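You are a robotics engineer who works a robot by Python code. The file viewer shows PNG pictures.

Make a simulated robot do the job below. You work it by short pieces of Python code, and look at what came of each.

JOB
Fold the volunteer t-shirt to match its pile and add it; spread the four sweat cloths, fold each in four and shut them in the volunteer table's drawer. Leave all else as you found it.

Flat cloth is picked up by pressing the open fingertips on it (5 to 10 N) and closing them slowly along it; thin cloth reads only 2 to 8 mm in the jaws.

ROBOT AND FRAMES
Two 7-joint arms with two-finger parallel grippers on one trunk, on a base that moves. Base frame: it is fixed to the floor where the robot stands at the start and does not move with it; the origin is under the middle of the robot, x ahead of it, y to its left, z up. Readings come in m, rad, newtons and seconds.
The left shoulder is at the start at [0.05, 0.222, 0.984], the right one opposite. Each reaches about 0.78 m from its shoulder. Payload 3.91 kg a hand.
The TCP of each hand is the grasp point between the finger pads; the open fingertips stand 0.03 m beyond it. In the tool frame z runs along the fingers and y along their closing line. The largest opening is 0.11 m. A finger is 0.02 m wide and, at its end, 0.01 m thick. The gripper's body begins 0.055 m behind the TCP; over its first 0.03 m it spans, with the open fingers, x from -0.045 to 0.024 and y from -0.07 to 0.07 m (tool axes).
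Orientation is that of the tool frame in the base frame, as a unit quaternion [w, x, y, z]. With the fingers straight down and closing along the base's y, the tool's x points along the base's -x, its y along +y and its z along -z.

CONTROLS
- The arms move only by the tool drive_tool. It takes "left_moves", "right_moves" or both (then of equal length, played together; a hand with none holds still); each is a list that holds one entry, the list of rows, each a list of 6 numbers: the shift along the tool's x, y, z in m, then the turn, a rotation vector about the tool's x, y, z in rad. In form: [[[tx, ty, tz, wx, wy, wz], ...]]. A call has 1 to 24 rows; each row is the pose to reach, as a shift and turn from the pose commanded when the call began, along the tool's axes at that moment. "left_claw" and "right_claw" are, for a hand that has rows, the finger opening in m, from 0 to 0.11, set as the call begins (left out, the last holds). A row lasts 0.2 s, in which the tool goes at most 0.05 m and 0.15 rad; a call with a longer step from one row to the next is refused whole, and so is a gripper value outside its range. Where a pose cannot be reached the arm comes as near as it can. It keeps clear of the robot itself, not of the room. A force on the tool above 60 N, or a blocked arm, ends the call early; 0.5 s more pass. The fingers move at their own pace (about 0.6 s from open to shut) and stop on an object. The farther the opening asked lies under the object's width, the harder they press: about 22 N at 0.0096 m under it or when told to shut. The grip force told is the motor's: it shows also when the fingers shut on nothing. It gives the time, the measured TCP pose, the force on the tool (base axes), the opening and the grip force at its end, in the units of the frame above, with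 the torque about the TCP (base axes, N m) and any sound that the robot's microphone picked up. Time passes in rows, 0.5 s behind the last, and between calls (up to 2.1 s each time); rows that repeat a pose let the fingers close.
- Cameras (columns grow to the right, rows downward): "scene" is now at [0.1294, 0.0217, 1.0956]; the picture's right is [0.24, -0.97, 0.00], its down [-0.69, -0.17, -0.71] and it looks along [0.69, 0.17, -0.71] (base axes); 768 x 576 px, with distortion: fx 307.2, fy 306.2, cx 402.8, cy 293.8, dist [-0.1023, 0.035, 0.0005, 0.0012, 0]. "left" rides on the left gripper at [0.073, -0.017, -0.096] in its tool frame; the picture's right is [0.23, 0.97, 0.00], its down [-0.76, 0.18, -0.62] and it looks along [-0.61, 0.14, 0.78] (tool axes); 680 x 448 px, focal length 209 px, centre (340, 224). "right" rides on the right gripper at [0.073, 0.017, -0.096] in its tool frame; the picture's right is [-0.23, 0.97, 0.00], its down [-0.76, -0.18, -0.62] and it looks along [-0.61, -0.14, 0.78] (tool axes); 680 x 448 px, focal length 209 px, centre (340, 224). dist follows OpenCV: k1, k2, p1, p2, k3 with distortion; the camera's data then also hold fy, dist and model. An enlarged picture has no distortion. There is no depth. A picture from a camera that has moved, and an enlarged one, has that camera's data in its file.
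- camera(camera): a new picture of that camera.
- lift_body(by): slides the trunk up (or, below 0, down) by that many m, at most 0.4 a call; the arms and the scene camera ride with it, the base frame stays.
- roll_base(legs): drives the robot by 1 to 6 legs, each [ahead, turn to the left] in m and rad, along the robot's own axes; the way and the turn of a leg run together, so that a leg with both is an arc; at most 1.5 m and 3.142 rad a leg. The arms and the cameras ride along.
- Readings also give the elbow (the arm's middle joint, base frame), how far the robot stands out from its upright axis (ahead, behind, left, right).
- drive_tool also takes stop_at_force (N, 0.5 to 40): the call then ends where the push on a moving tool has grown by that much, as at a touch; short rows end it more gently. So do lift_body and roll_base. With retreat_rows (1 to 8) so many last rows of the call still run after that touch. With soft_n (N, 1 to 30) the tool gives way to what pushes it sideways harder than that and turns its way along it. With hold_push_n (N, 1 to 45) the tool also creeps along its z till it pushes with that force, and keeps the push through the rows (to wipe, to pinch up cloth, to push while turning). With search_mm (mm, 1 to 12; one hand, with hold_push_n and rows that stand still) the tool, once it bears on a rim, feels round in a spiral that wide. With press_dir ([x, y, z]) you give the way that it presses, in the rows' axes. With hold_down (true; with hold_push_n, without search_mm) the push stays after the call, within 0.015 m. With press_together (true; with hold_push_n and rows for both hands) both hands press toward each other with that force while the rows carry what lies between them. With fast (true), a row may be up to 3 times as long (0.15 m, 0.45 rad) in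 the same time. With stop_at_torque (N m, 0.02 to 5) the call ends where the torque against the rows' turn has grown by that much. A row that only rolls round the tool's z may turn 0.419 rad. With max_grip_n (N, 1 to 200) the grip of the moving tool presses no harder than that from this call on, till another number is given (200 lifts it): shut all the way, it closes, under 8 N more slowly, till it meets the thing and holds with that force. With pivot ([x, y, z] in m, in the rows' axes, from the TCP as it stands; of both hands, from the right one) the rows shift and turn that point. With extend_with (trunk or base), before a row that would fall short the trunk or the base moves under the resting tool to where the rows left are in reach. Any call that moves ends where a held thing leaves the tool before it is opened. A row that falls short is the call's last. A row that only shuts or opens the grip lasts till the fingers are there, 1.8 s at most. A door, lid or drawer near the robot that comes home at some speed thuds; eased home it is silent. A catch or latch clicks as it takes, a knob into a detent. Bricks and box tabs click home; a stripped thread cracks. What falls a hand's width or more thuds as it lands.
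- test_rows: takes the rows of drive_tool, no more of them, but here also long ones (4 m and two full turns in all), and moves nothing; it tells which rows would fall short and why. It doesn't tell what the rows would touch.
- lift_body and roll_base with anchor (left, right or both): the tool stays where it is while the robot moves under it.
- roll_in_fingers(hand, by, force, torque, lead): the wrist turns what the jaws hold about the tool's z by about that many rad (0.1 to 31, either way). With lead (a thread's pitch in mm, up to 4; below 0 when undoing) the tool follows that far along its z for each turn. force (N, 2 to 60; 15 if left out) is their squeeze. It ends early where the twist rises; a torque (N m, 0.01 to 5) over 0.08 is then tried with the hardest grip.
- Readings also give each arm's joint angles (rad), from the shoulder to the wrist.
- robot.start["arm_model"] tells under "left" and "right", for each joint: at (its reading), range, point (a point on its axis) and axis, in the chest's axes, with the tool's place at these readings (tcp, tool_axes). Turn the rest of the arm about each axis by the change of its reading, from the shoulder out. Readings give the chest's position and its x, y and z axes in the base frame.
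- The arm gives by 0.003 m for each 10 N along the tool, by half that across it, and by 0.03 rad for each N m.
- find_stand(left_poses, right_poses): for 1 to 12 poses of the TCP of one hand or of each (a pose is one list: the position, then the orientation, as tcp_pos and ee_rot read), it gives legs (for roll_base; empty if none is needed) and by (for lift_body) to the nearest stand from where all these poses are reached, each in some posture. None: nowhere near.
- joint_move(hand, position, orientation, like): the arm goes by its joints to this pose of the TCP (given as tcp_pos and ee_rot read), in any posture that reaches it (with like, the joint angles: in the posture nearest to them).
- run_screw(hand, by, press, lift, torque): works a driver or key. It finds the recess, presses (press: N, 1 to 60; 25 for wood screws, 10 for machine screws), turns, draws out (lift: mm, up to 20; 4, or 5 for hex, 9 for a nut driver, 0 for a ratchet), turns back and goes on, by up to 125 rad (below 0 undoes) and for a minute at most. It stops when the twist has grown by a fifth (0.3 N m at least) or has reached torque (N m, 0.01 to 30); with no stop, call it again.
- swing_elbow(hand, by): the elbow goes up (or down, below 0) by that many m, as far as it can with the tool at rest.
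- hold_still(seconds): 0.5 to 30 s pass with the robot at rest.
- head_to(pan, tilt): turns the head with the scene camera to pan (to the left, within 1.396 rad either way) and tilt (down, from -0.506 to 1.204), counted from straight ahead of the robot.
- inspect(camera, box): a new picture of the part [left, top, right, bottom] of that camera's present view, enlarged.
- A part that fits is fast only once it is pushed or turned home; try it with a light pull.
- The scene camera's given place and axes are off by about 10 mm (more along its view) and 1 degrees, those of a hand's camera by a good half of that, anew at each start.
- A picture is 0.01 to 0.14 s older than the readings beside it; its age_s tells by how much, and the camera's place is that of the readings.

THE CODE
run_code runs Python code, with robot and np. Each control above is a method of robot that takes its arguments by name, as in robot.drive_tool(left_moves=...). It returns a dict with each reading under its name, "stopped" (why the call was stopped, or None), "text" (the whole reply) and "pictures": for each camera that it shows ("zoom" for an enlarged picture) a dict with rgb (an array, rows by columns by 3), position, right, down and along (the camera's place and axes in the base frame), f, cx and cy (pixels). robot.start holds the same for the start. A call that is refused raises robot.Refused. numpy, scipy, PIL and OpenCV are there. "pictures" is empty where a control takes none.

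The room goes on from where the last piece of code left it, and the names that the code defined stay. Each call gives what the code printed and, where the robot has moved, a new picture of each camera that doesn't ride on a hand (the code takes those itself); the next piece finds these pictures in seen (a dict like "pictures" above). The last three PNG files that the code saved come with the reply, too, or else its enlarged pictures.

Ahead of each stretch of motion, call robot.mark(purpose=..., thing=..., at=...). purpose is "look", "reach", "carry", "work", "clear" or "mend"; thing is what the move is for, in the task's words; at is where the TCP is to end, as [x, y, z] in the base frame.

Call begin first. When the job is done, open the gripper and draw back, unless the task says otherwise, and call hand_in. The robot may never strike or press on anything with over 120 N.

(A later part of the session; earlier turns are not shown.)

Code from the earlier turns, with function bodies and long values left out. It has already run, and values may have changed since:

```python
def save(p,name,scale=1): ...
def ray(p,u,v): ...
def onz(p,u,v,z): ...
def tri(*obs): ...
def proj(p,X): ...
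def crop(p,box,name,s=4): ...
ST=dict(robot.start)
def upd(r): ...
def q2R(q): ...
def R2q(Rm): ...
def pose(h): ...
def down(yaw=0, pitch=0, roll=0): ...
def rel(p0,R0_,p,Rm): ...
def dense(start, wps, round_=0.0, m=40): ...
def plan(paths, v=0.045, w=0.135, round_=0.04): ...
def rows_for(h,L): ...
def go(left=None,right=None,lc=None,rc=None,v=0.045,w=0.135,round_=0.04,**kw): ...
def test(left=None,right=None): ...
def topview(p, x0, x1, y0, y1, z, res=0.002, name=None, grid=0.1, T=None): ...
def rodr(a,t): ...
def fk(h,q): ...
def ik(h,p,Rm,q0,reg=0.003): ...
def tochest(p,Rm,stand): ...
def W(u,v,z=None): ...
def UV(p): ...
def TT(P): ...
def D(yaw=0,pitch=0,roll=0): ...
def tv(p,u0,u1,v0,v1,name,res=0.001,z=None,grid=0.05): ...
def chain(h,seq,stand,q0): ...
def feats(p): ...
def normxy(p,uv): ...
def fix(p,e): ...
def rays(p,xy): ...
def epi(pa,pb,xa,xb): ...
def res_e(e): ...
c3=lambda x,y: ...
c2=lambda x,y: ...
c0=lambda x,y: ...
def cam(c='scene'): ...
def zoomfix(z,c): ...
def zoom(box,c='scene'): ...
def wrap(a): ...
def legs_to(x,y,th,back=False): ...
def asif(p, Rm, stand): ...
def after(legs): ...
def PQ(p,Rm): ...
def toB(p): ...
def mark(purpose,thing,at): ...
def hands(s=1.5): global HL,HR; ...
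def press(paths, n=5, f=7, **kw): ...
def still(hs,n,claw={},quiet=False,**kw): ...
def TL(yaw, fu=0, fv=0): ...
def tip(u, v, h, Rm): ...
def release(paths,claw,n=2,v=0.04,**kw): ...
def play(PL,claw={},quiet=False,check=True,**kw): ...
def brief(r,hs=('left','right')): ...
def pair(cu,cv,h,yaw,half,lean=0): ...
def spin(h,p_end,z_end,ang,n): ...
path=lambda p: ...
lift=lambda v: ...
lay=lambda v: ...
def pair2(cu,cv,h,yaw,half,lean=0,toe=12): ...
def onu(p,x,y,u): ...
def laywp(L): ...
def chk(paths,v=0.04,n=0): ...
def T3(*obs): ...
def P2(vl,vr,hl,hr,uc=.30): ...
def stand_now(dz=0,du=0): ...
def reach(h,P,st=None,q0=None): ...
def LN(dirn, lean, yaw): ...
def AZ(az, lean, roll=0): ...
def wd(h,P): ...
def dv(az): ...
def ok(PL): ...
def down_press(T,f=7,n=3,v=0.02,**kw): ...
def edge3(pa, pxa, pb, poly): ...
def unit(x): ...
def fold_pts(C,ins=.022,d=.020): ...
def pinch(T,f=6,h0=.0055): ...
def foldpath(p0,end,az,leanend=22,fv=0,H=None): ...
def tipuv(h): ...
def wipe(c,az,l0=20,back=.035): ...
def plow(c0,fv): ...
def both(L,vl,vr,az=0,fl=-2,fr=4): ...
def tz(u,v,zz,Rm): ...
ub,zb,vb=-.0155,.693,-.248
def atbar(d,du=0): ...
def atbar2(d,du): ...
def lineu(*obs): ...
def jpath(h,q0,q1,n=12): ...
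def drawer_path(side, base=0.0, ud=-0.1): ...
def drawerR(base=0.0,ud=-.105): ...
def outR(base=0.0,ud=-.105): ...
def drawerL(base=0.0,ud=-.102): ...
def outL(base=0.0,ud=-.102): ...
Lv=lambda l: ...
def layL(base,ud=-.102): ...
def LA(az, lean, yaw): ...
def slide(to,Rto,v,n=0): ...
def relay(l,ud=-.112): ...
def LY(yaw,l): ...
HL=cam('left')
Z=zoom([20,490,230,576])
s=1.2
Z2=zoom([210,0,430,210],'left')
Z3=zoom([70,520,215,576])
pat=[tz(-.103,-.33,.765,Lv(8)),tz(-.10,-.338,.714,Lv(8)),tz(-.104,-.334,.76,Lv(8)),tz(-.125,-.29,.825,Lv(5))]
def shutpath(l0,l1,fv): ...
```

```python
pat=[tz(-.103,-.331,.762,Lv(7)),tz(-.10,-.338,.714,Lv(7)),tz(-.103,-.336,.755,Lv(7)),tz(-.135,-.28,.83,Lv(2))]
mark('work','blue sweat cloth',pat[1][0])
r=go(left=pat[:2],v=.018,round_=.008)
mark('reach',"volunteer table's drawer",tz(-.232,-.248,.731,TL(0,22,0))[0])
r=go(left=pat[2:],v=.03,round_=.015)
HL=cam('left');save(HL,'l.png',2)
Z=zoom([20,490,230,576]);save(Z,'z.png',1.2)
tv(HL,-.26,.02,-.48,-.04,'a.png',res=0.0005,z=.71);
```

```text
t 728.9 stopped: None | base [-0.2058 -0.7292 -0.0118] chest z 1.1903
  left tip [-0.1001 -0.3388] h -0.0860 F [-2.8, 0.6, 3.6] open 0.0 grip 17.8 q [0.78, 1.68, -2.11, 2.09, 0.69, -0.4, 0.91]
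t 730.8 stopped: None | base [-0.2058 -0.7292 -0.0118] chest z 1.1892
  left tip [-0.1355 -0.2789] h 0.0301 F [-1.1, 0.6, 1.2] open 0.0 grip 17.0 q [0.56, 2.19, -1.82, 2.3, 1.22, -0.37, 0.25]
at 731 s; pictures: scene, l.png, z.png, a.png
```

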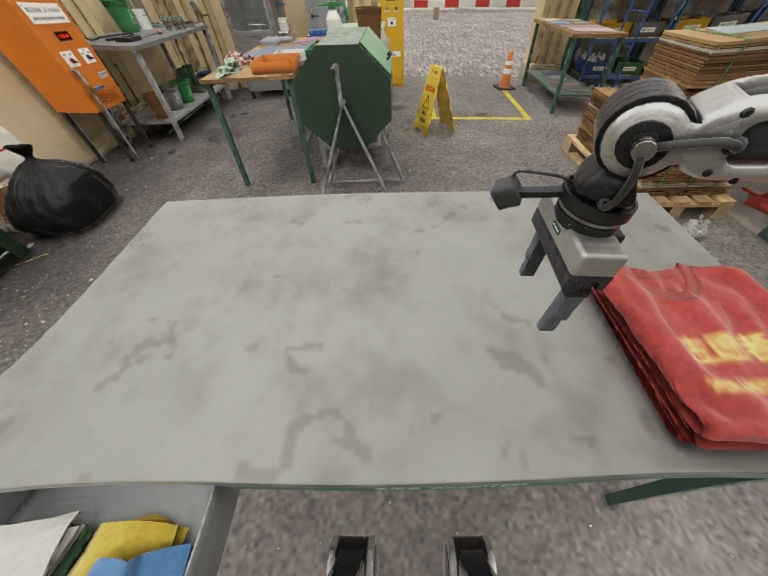

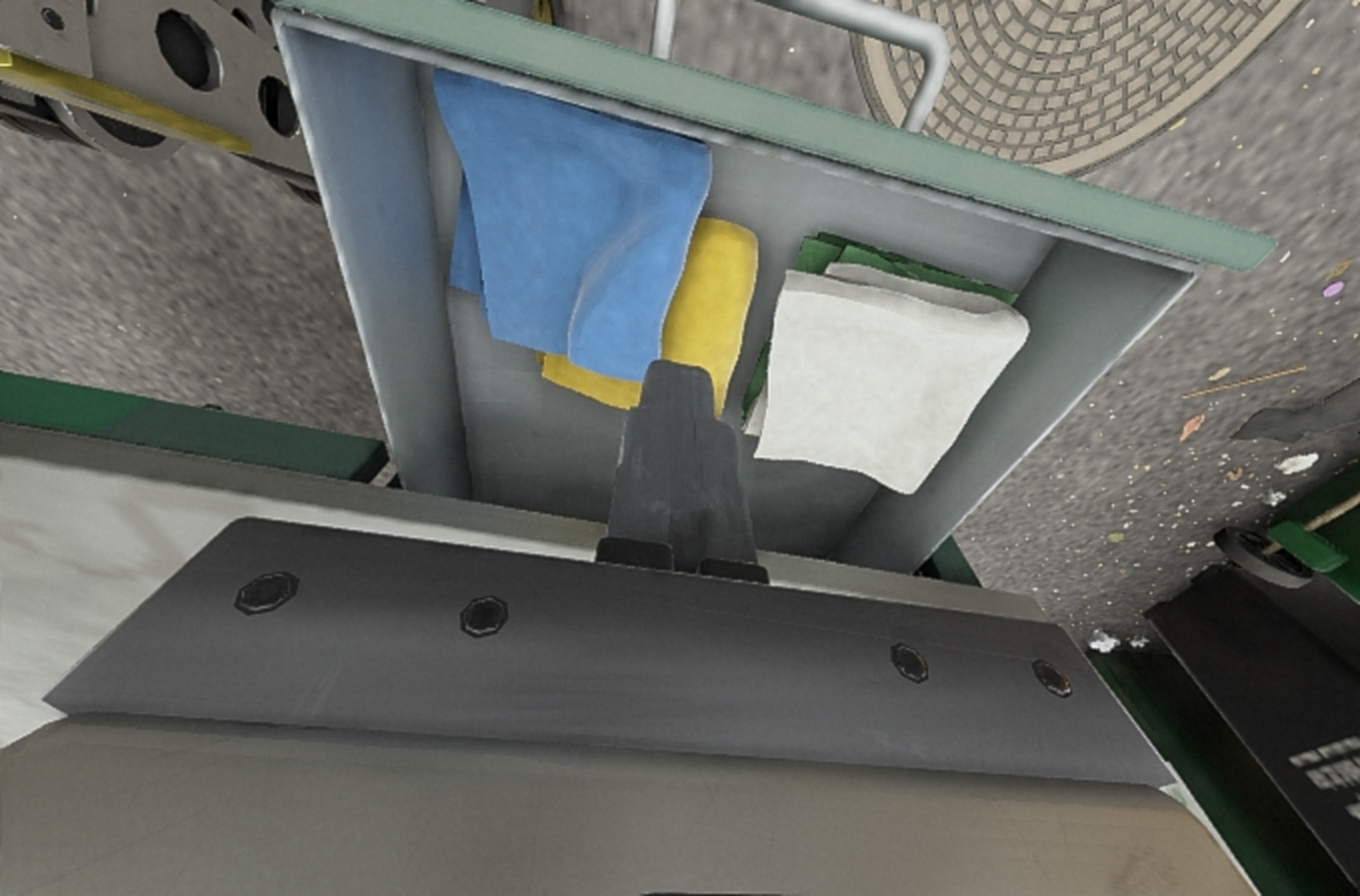

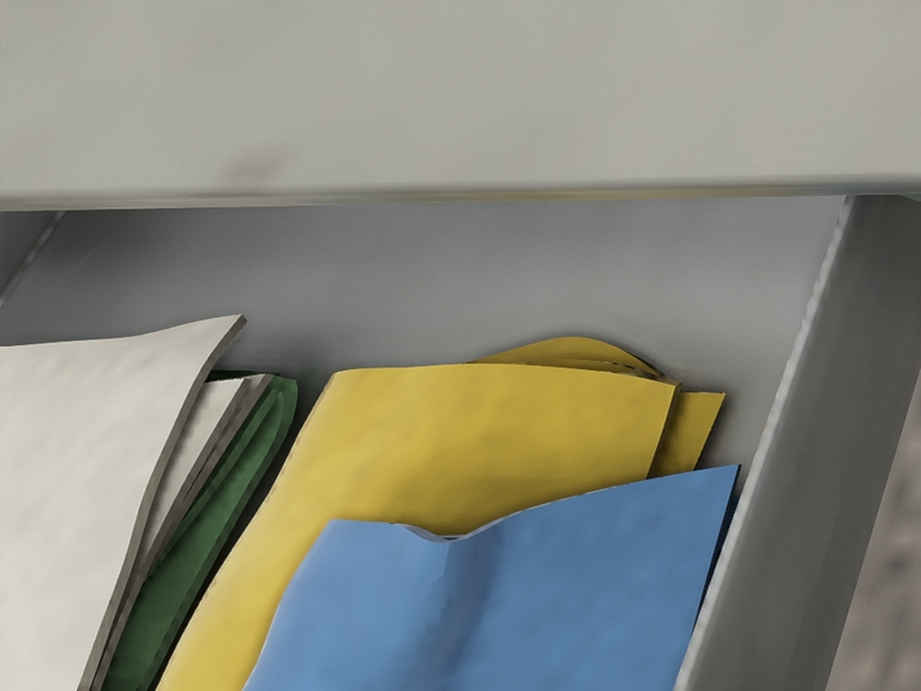

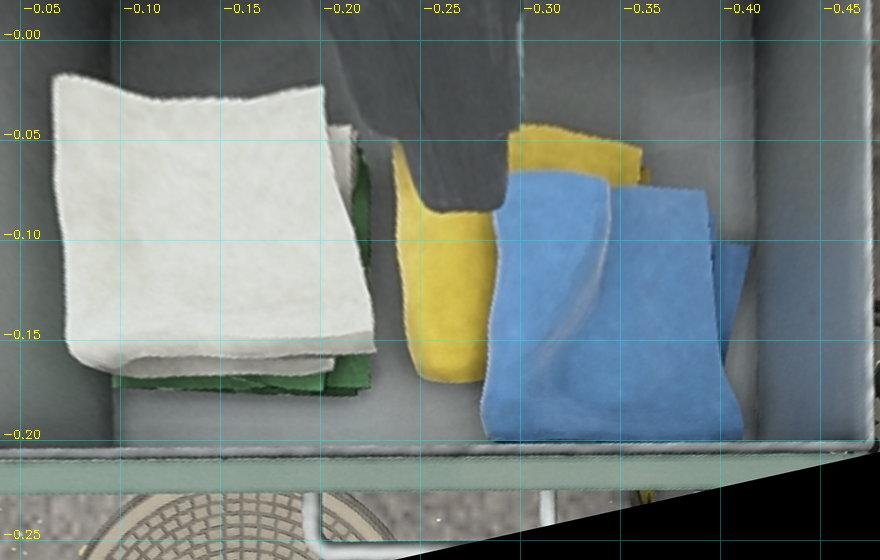

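```python
P=[tz(-.098,-.372,.765,Lv(12)),tz(-.092,-.381,.715,Lv(12)),tz(-.092,-.382,.701,Lv(12)),tz(-.095,-.401,.700,Lv(12))]
O=[tz(-.097,-.399,.745,Lv(12)),tz(-.135,-.29,.83,Lv(3))]
print(chk({'left':P+O},v=.02))
mark('work','blue sweat cloth',P[-1][0])
r=go(left=P[:2],v=.035,round_=.02)
r=go(left=P[2:],v=.007,round_=.003)
mark('reach',"volunteer table's drawer",tz(-.232,-.248,.731,TL(0,22,0))[0])
r=go(left=O,v=.032,round_=.02)
HL=cam('left');save(HL,'l.png',2)
Z=zoom([20,490,230,576]);save(Z,'z.png',1.2)
tv(HL,-.26,.02,-.48,-.04,'a.png',res=0.0005,z=.71);
```

```text
ok 19
t 732.3 stopped: None | base [-0.2059 -0.7292 -0.0118] chest z 1.1892
  left tip [-0.0918 -0.3811] h -0.0862 F [-1.0, 0.8, 1.9] open 0.0 grip 17.3 q [0.76, 1.62, -2.08, 2.13, 0.71, -0.39, 0.94]
t 733.8 stopped: None | base [-0.2058 -0.7292 -0.0118] chest z 1.1892
  left tip [-0.0948 -0.4011] h -0.0989 F [-0.4, 1.5, 2.2] open 0.0 grip 17.6 q [0.73, 1.54, -2.1, 2.13, 0.47, -0.41, 1.2]
t 735.4 stopped: None | base [-0.2058 -0.7292 -0.0118] chest z 1.1887
  left tip [-0.1346 -0.2893] h 0.0296 F [0.7, 0.6, 0.3] open 0.0 grip 17.3 q [0.48, 2.17, -1.77, 2.32, 1.19, -0.35, 0.31]
at 735 s; pictures: scene, l.png, z.png, a.png
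```

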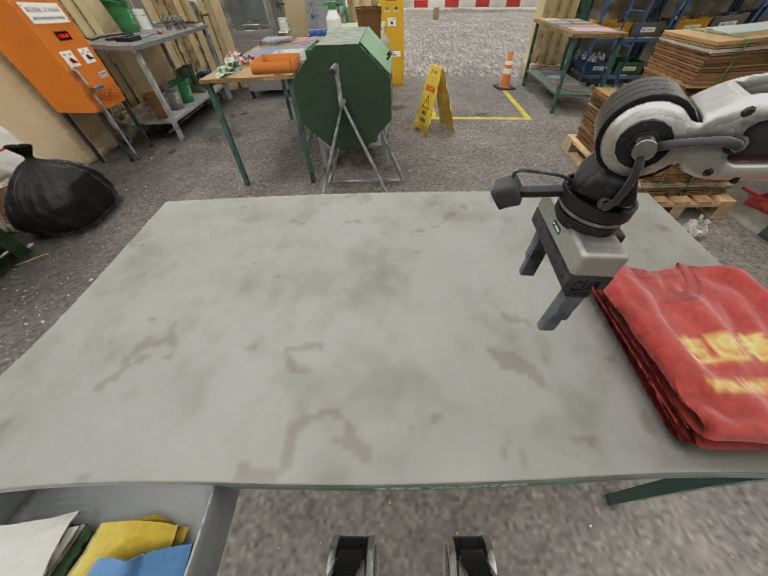

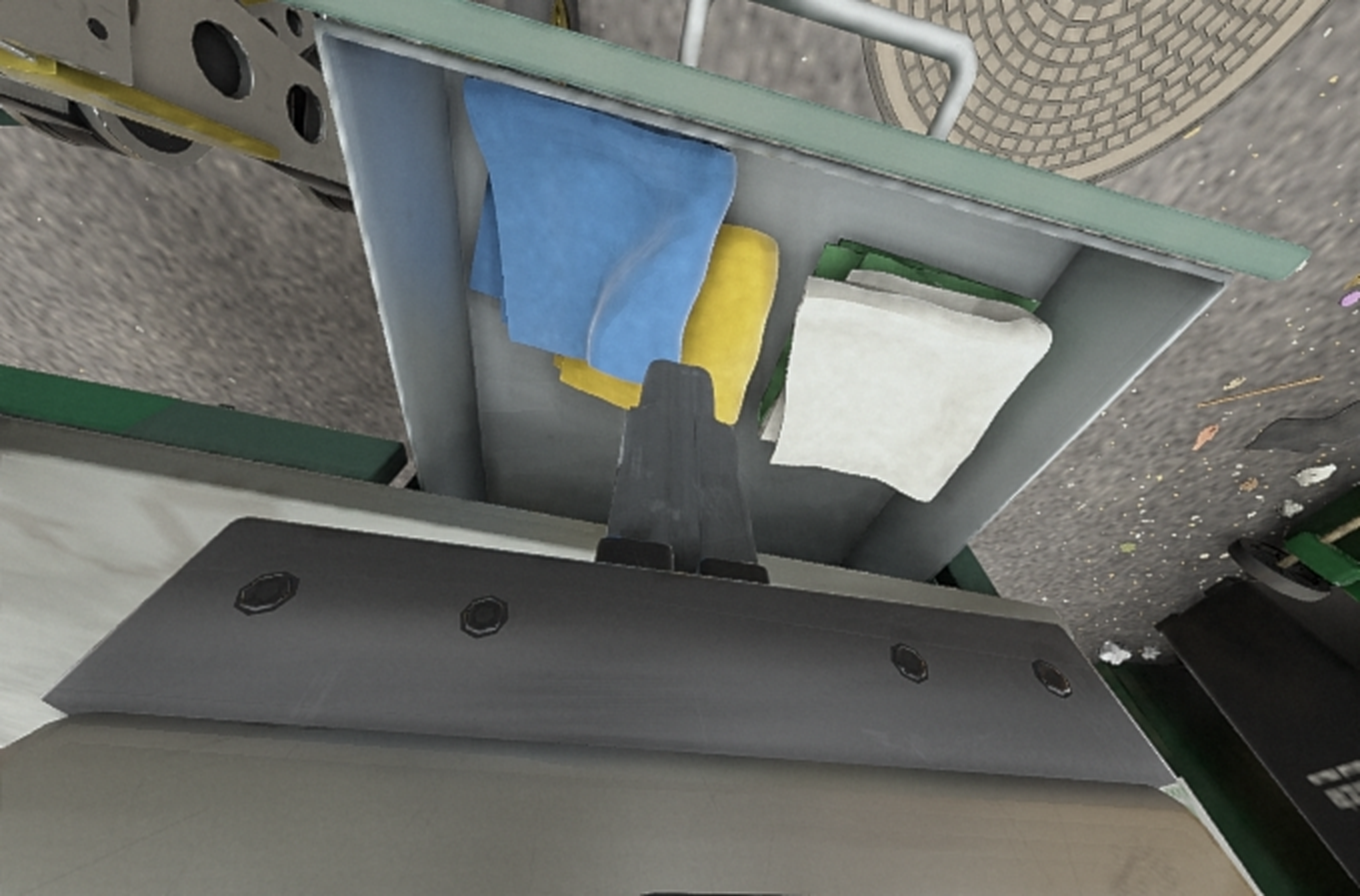

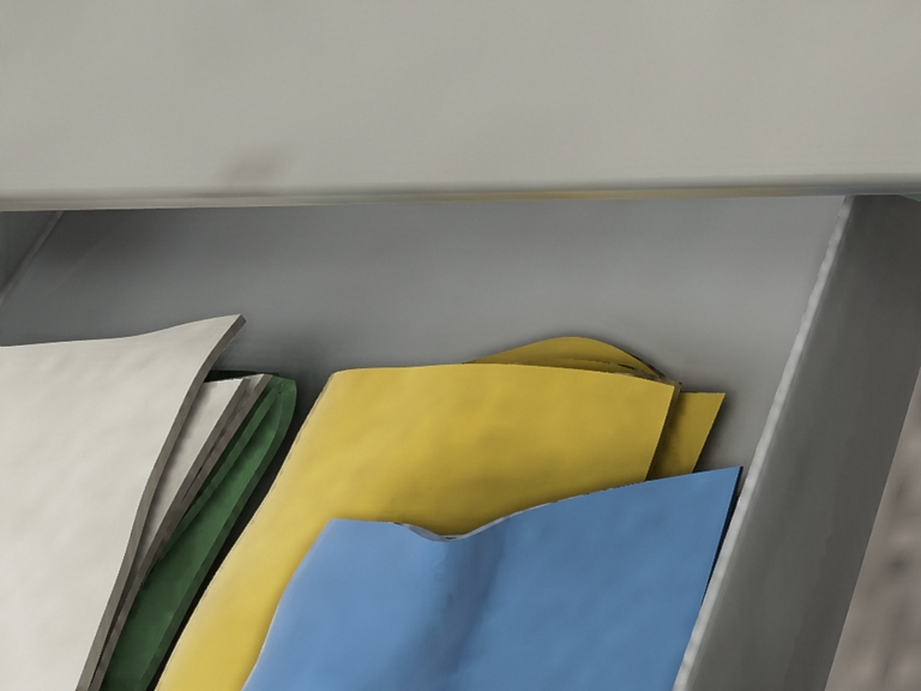

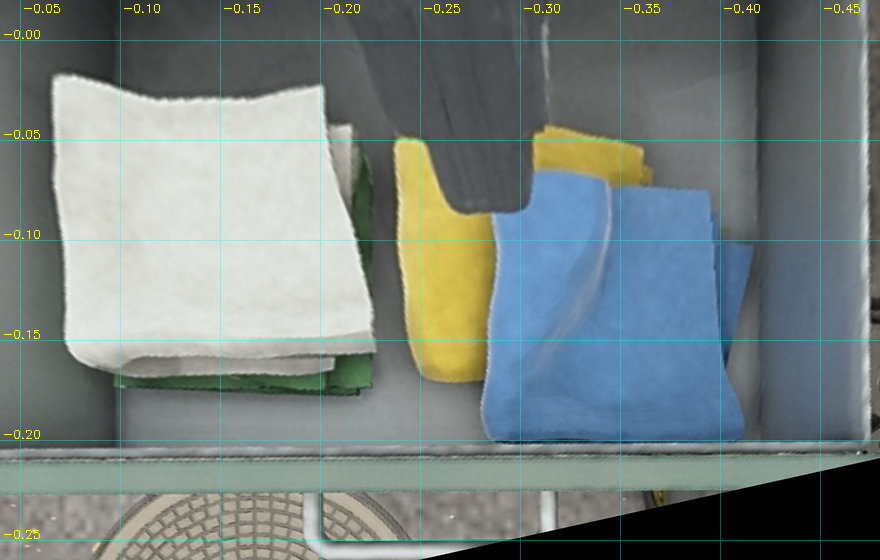

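```python
u1=-.097
P=[tz(-.102,-.302,.755,Lv(8)),tz(u1,-.311,.725,Lv(10)),tz(u1,-.345,.716,Lv(11)),tz(u1,-.372,.707,Lv(12)),tz(u1,-.392,.701,Lv(12))]
O=[tz(-.099,-.392,.745,Lv(12)),tz(-.135,-.29,.83,Lv(3))]
print(chk({'left':P+O},v=.02))
mark('work','blue sweat cloth',P[-1][0])
r=go(left=P,v=.014,round_=.006)
mark('reach',"volunteer table's drawer",tz(-.232,-.248,.731,TL(0,22,0))[0])
r=go(left=O,v=.032,round_=.02)
HL=cam('left');save(HL,'l.png',2)
Z=zoom([20,490,230,576]);save(Z,'z.png',1.2)
tv(HL,-.26,.02,-.48,-.04,'a.png',res=0.0005,z=.71);
```

```text
ok 19
t 738.8 stopped: None | base [-0.2058 -0.7291 -0.0118] chest z 1.1888
  left tip [-0.0967 -0.3905] h -0.0987 F [-0.7, 4.5, 6.6] open 0.0 grip 17.5 q [0.59, 1.56, -1.96, 2.12, 0.52, -0.39, 1.15]
t 740.6 stopped: None | base [-0.2057 -0.7292 -0.0118] chest z 1.1901
  left tip [-0.1345 -0.29  ] h 0.0285 F [1.2, 0.4, -1.3] open 0.0 grip 17.3 q [0.34, 2.15, -1.7, 2.31, 1.13, -0.25, 0.41]
at 741 s; pictures: scene, l.png, z.png, a.png
```

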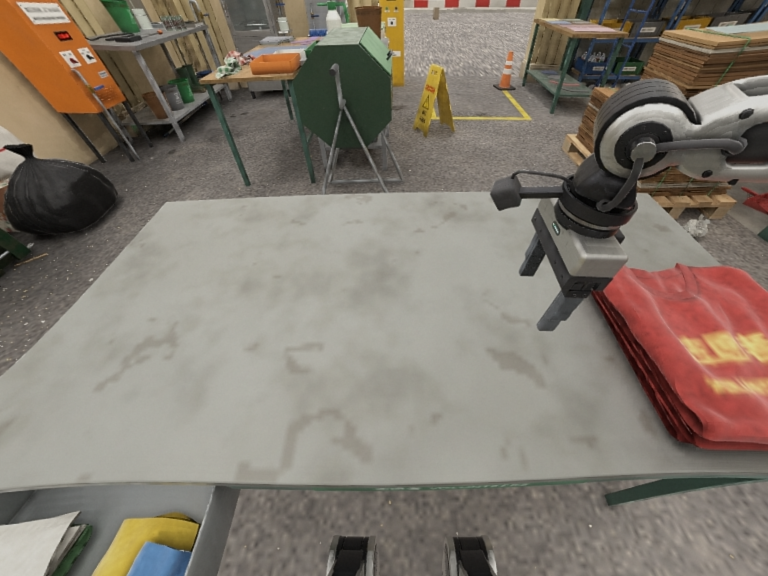

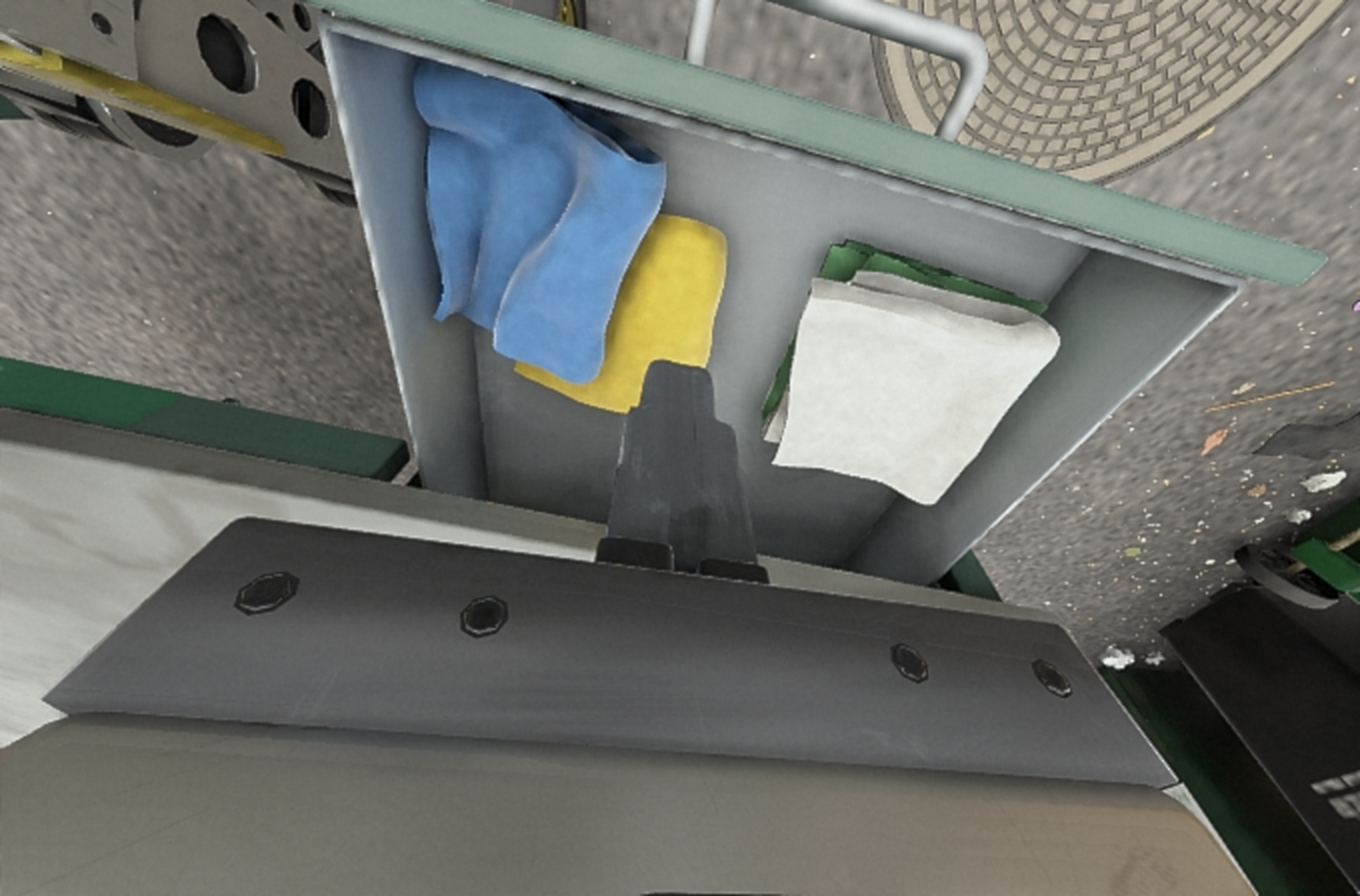

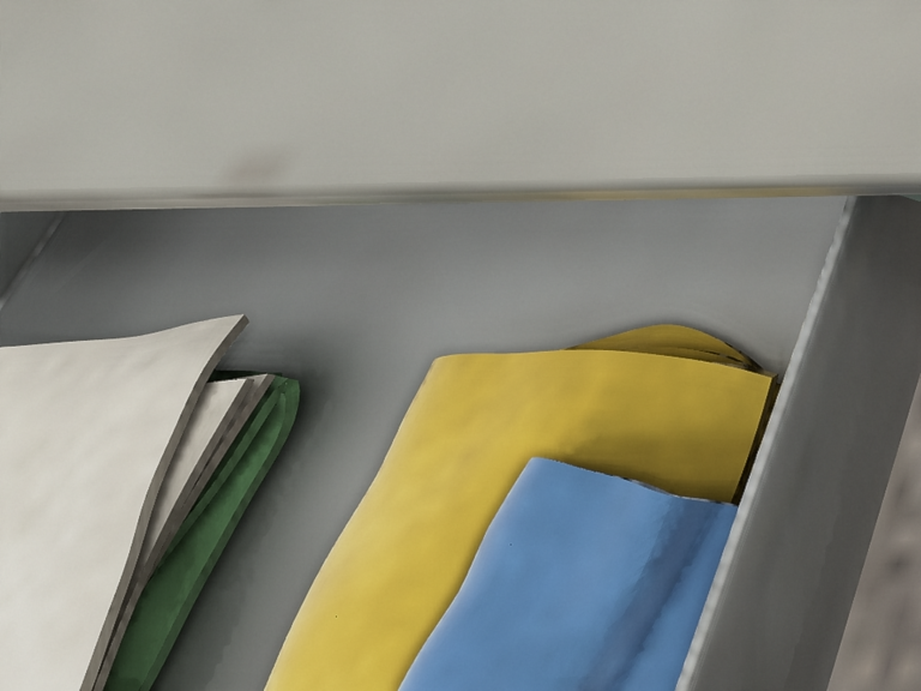

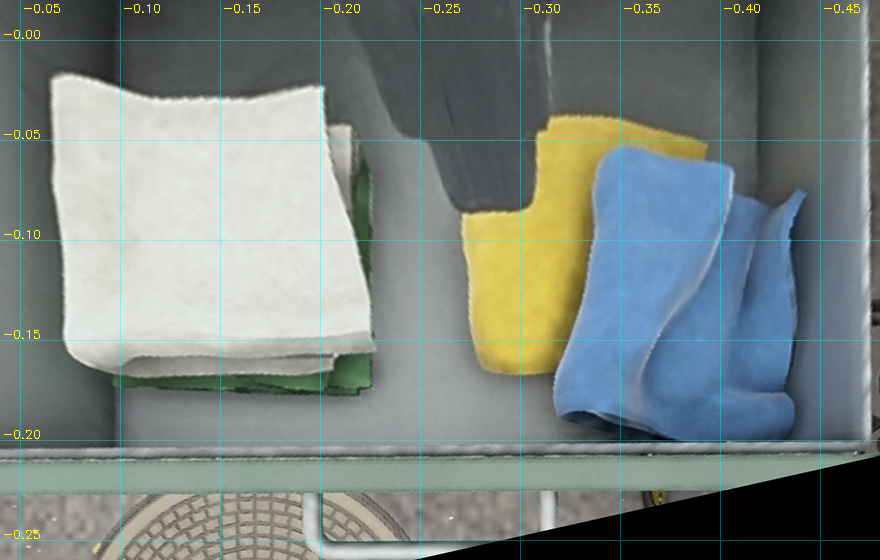

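```python
s=1.2
print('fold far end',T3((Z,533/s,459/s),(HL,592/2,381/2)))
for a in [(690,497),(710,501),(730,504)]:
    print('ridge far end',a,T3((Z,a[0]/s,a[1]/s),(HL,496/2,347/2)))
for z in (.73,.74,.75):
    print(z,[UV(onz(HL,x/2,y/2,z)).round(3).tolist() for x,y in [(496,345),(510,280),(545,235),(578,180),(570,130)]])
Z2=zoom([180,10,400,220],'left');save(Z2,'z2.png',1.8)
Z3=zoom([90,510,225,576]);save(Z3,'z3.png',1.3)
```

```text
fold far end (array([-0.0645, -0.3391, -0.0785]), array([0.0001, 0.0001]))
ridge far end (690, 497) (array([-0.0744, -0.3982, -0.0754]), array([0.0002, 0.0002]))
ridge far end (710, 501) (array([-0.0737, -0.4011, -0.0801]), array([0.0023, 0.0023]))
ridge far end (730, 504) (array([-0.0729, -0.4039, -0.0849]), array([0.0044, 0.0044]))
0.73 [[-0.079, -0.396], [-0.119, -0.387], [-0.146, -0.369], [-0.173, -0.354], [-0.191, -0.359]]
0.74 [[-0.084, -0.392], [-0.123, -0.383], [-0.149, -0.366], [-0.175, -0.352], [-0.192, -0.357]]
0.75 [[-0.09, -0.387], [-0.127, -0.379], [-0.152, -0.363], [-0.176, -0.35], [-0.193, -0.354]]
at 741 s; pictures: z2.png, z3.png
```

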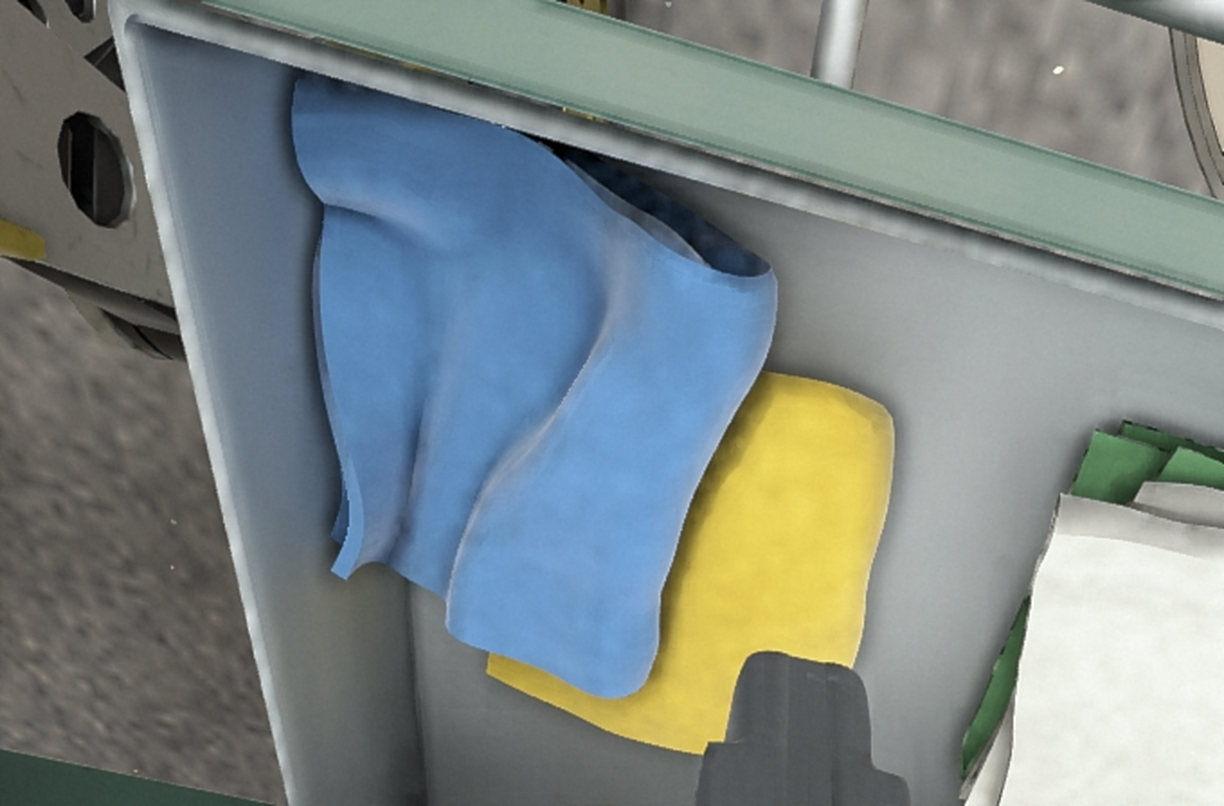

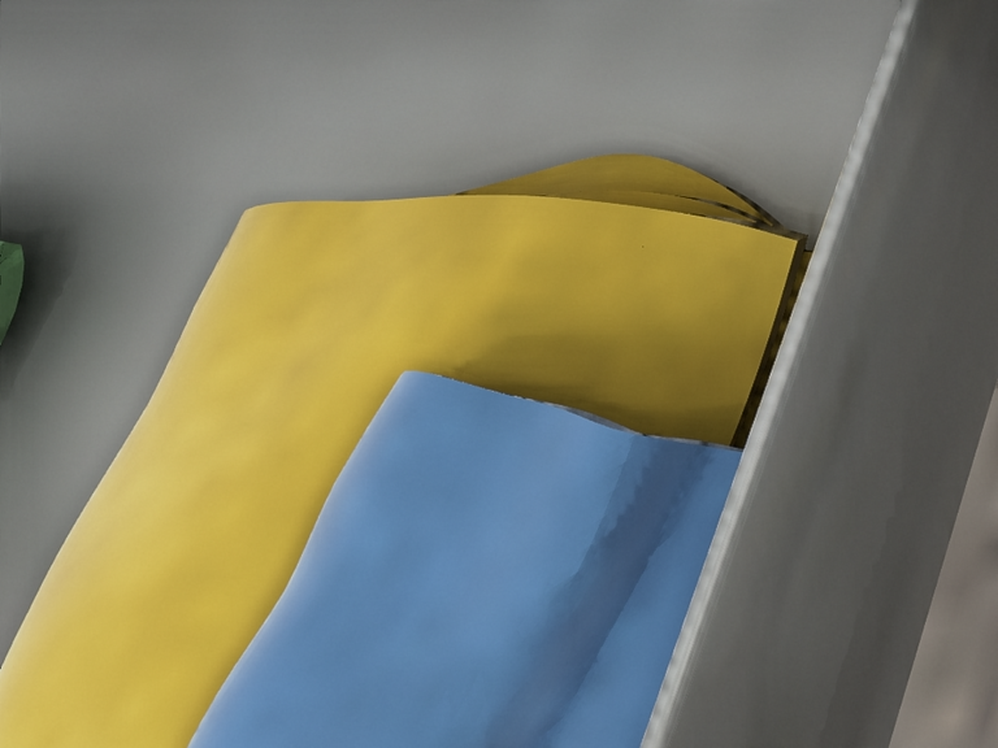

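```python
HL0=HL
Rg=LY(-10,6)
G=(-.127,-.345)
mark('mend','blue sweat cloth',tz(G[0],G[1],.706,Rg)[0])
r=go(left=[tz(G[0],G[1]+.004,.752,Rg)],lc=0.05,v=.03)
HL=cam('left');save(HL,'l.png',2)
tv(HL,-.24,.0,-.46,-.20,'a.png',res=0.0004,z=.715);
```

```text
t 741.8 stopped: None | base [-0.2057 -0.7292 -0.0118] chest z 1.1901
  left tip [-0.1273 -0.341 ] h -0.0481 F [-0.3, 1.8, 1.8] open 0.0503 grip 0.0 q [0.62, 1.83, -1.98, 2.23, 0.65, -0.43, 0.73]
at 742 s; pictures: scene, l.png, a.png
```

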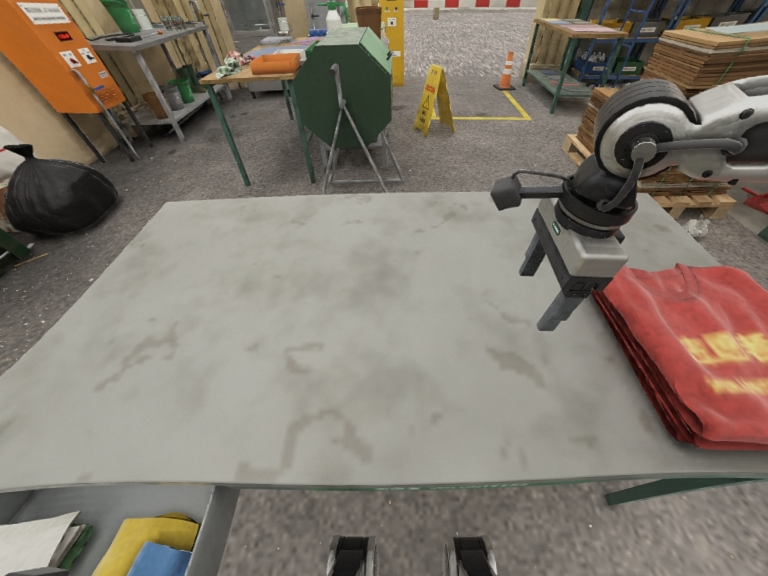

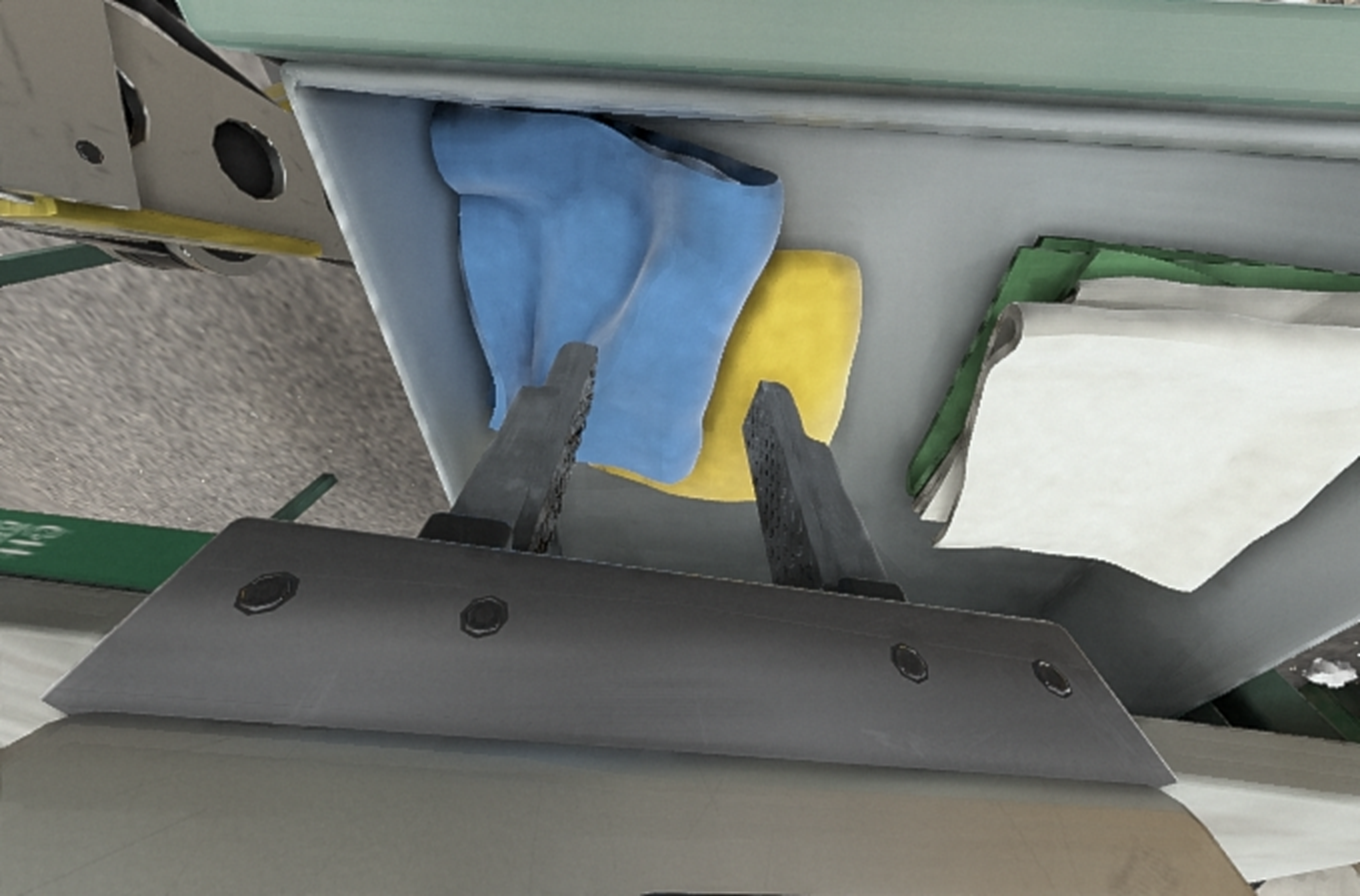

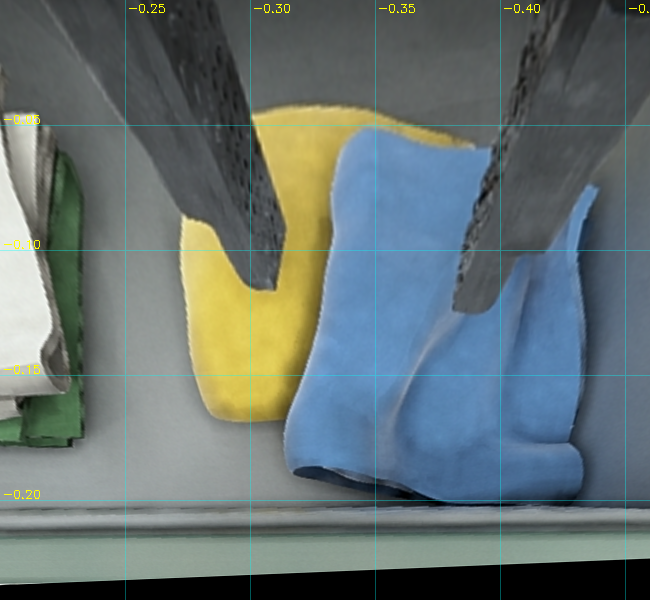

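```python
r=go(left=[tz(-.126,-.346,.708,Rg)],v=0.014)
HL=cam('left');save(HL,'l0.png',1.3)
r=still(('left',),2,{'left':0.0},hold_push_n=3)
HL=cam('left');save(HL,'l.png',2)
```

```text
t 743.0 stopped: None | base [-0.2057 -0.7292 -0.0118] chest z 1.1901
  left tip [-0.1261 -0.3461] h -0.0918 F [0.0, 0.7, 3.7] open 0.0503 grip 0.6 q [0.68, 1.66, -2.11, 2.11, 0.42, -0.4, 0.98]
t 744.3 stopped: None | base [-0.2058 -0.7292 -0.0118] chest z 1.1901
  left tip [-0.1269 -0.3462] h -0.0909 F [0.2, -0.7, 2.9] open 0.0105 grip 20.9 q [0.68, 1.66, -2.12, 2.12, 0.4, -0.41, 1.0]
at 744 s; pictures: scene, l0.png, l.png
```

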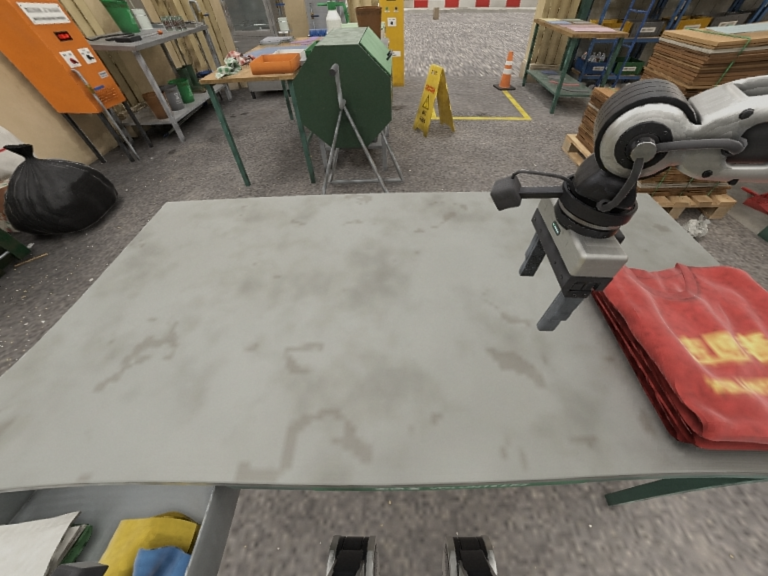

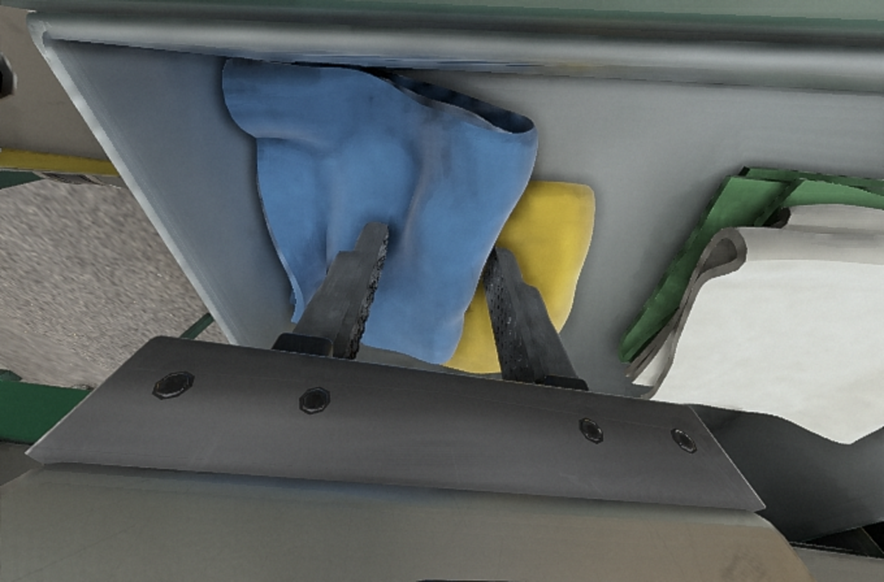

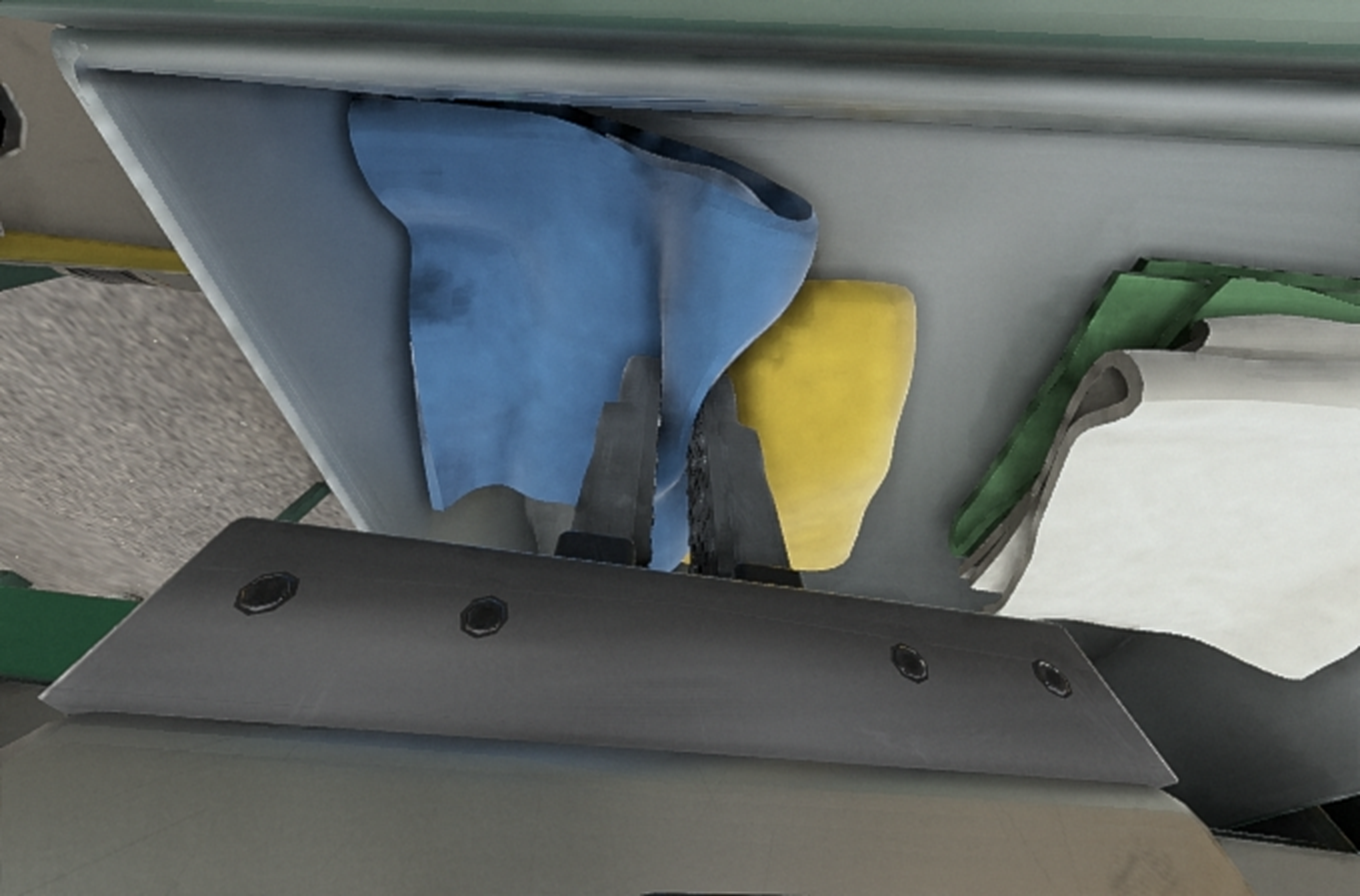

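```python
Z=zoom([20,490,230,576]);save(Z,'z0.png',1.0)
P=[tz(-.124,-.343,.76,LY(-7,10)),tz(-.116,-.365,.83,LY(0,22))]
r=go(left=P,v=.02,round_=.02)
HL=cam('left');save(HL,'l.png',2)
Z=zoom([20,490,230,576]);save(Z,'z.png',1.2)
```

```text
t 746.2 stopped: None | base [-0.2058 -0.7292 -0.0118] chest z 1.1901
  left tip [-0.1154 -0.3645] h 0.0298 F [-1.3, 1.0, -0.2] open 0.0101 grip 20.2 q [0.49, 2.08, -1.74, 2.29, 2.0, -0.38, -0.39]
at 748 s; pictures: scene, z0.png, l.png, z.png
```

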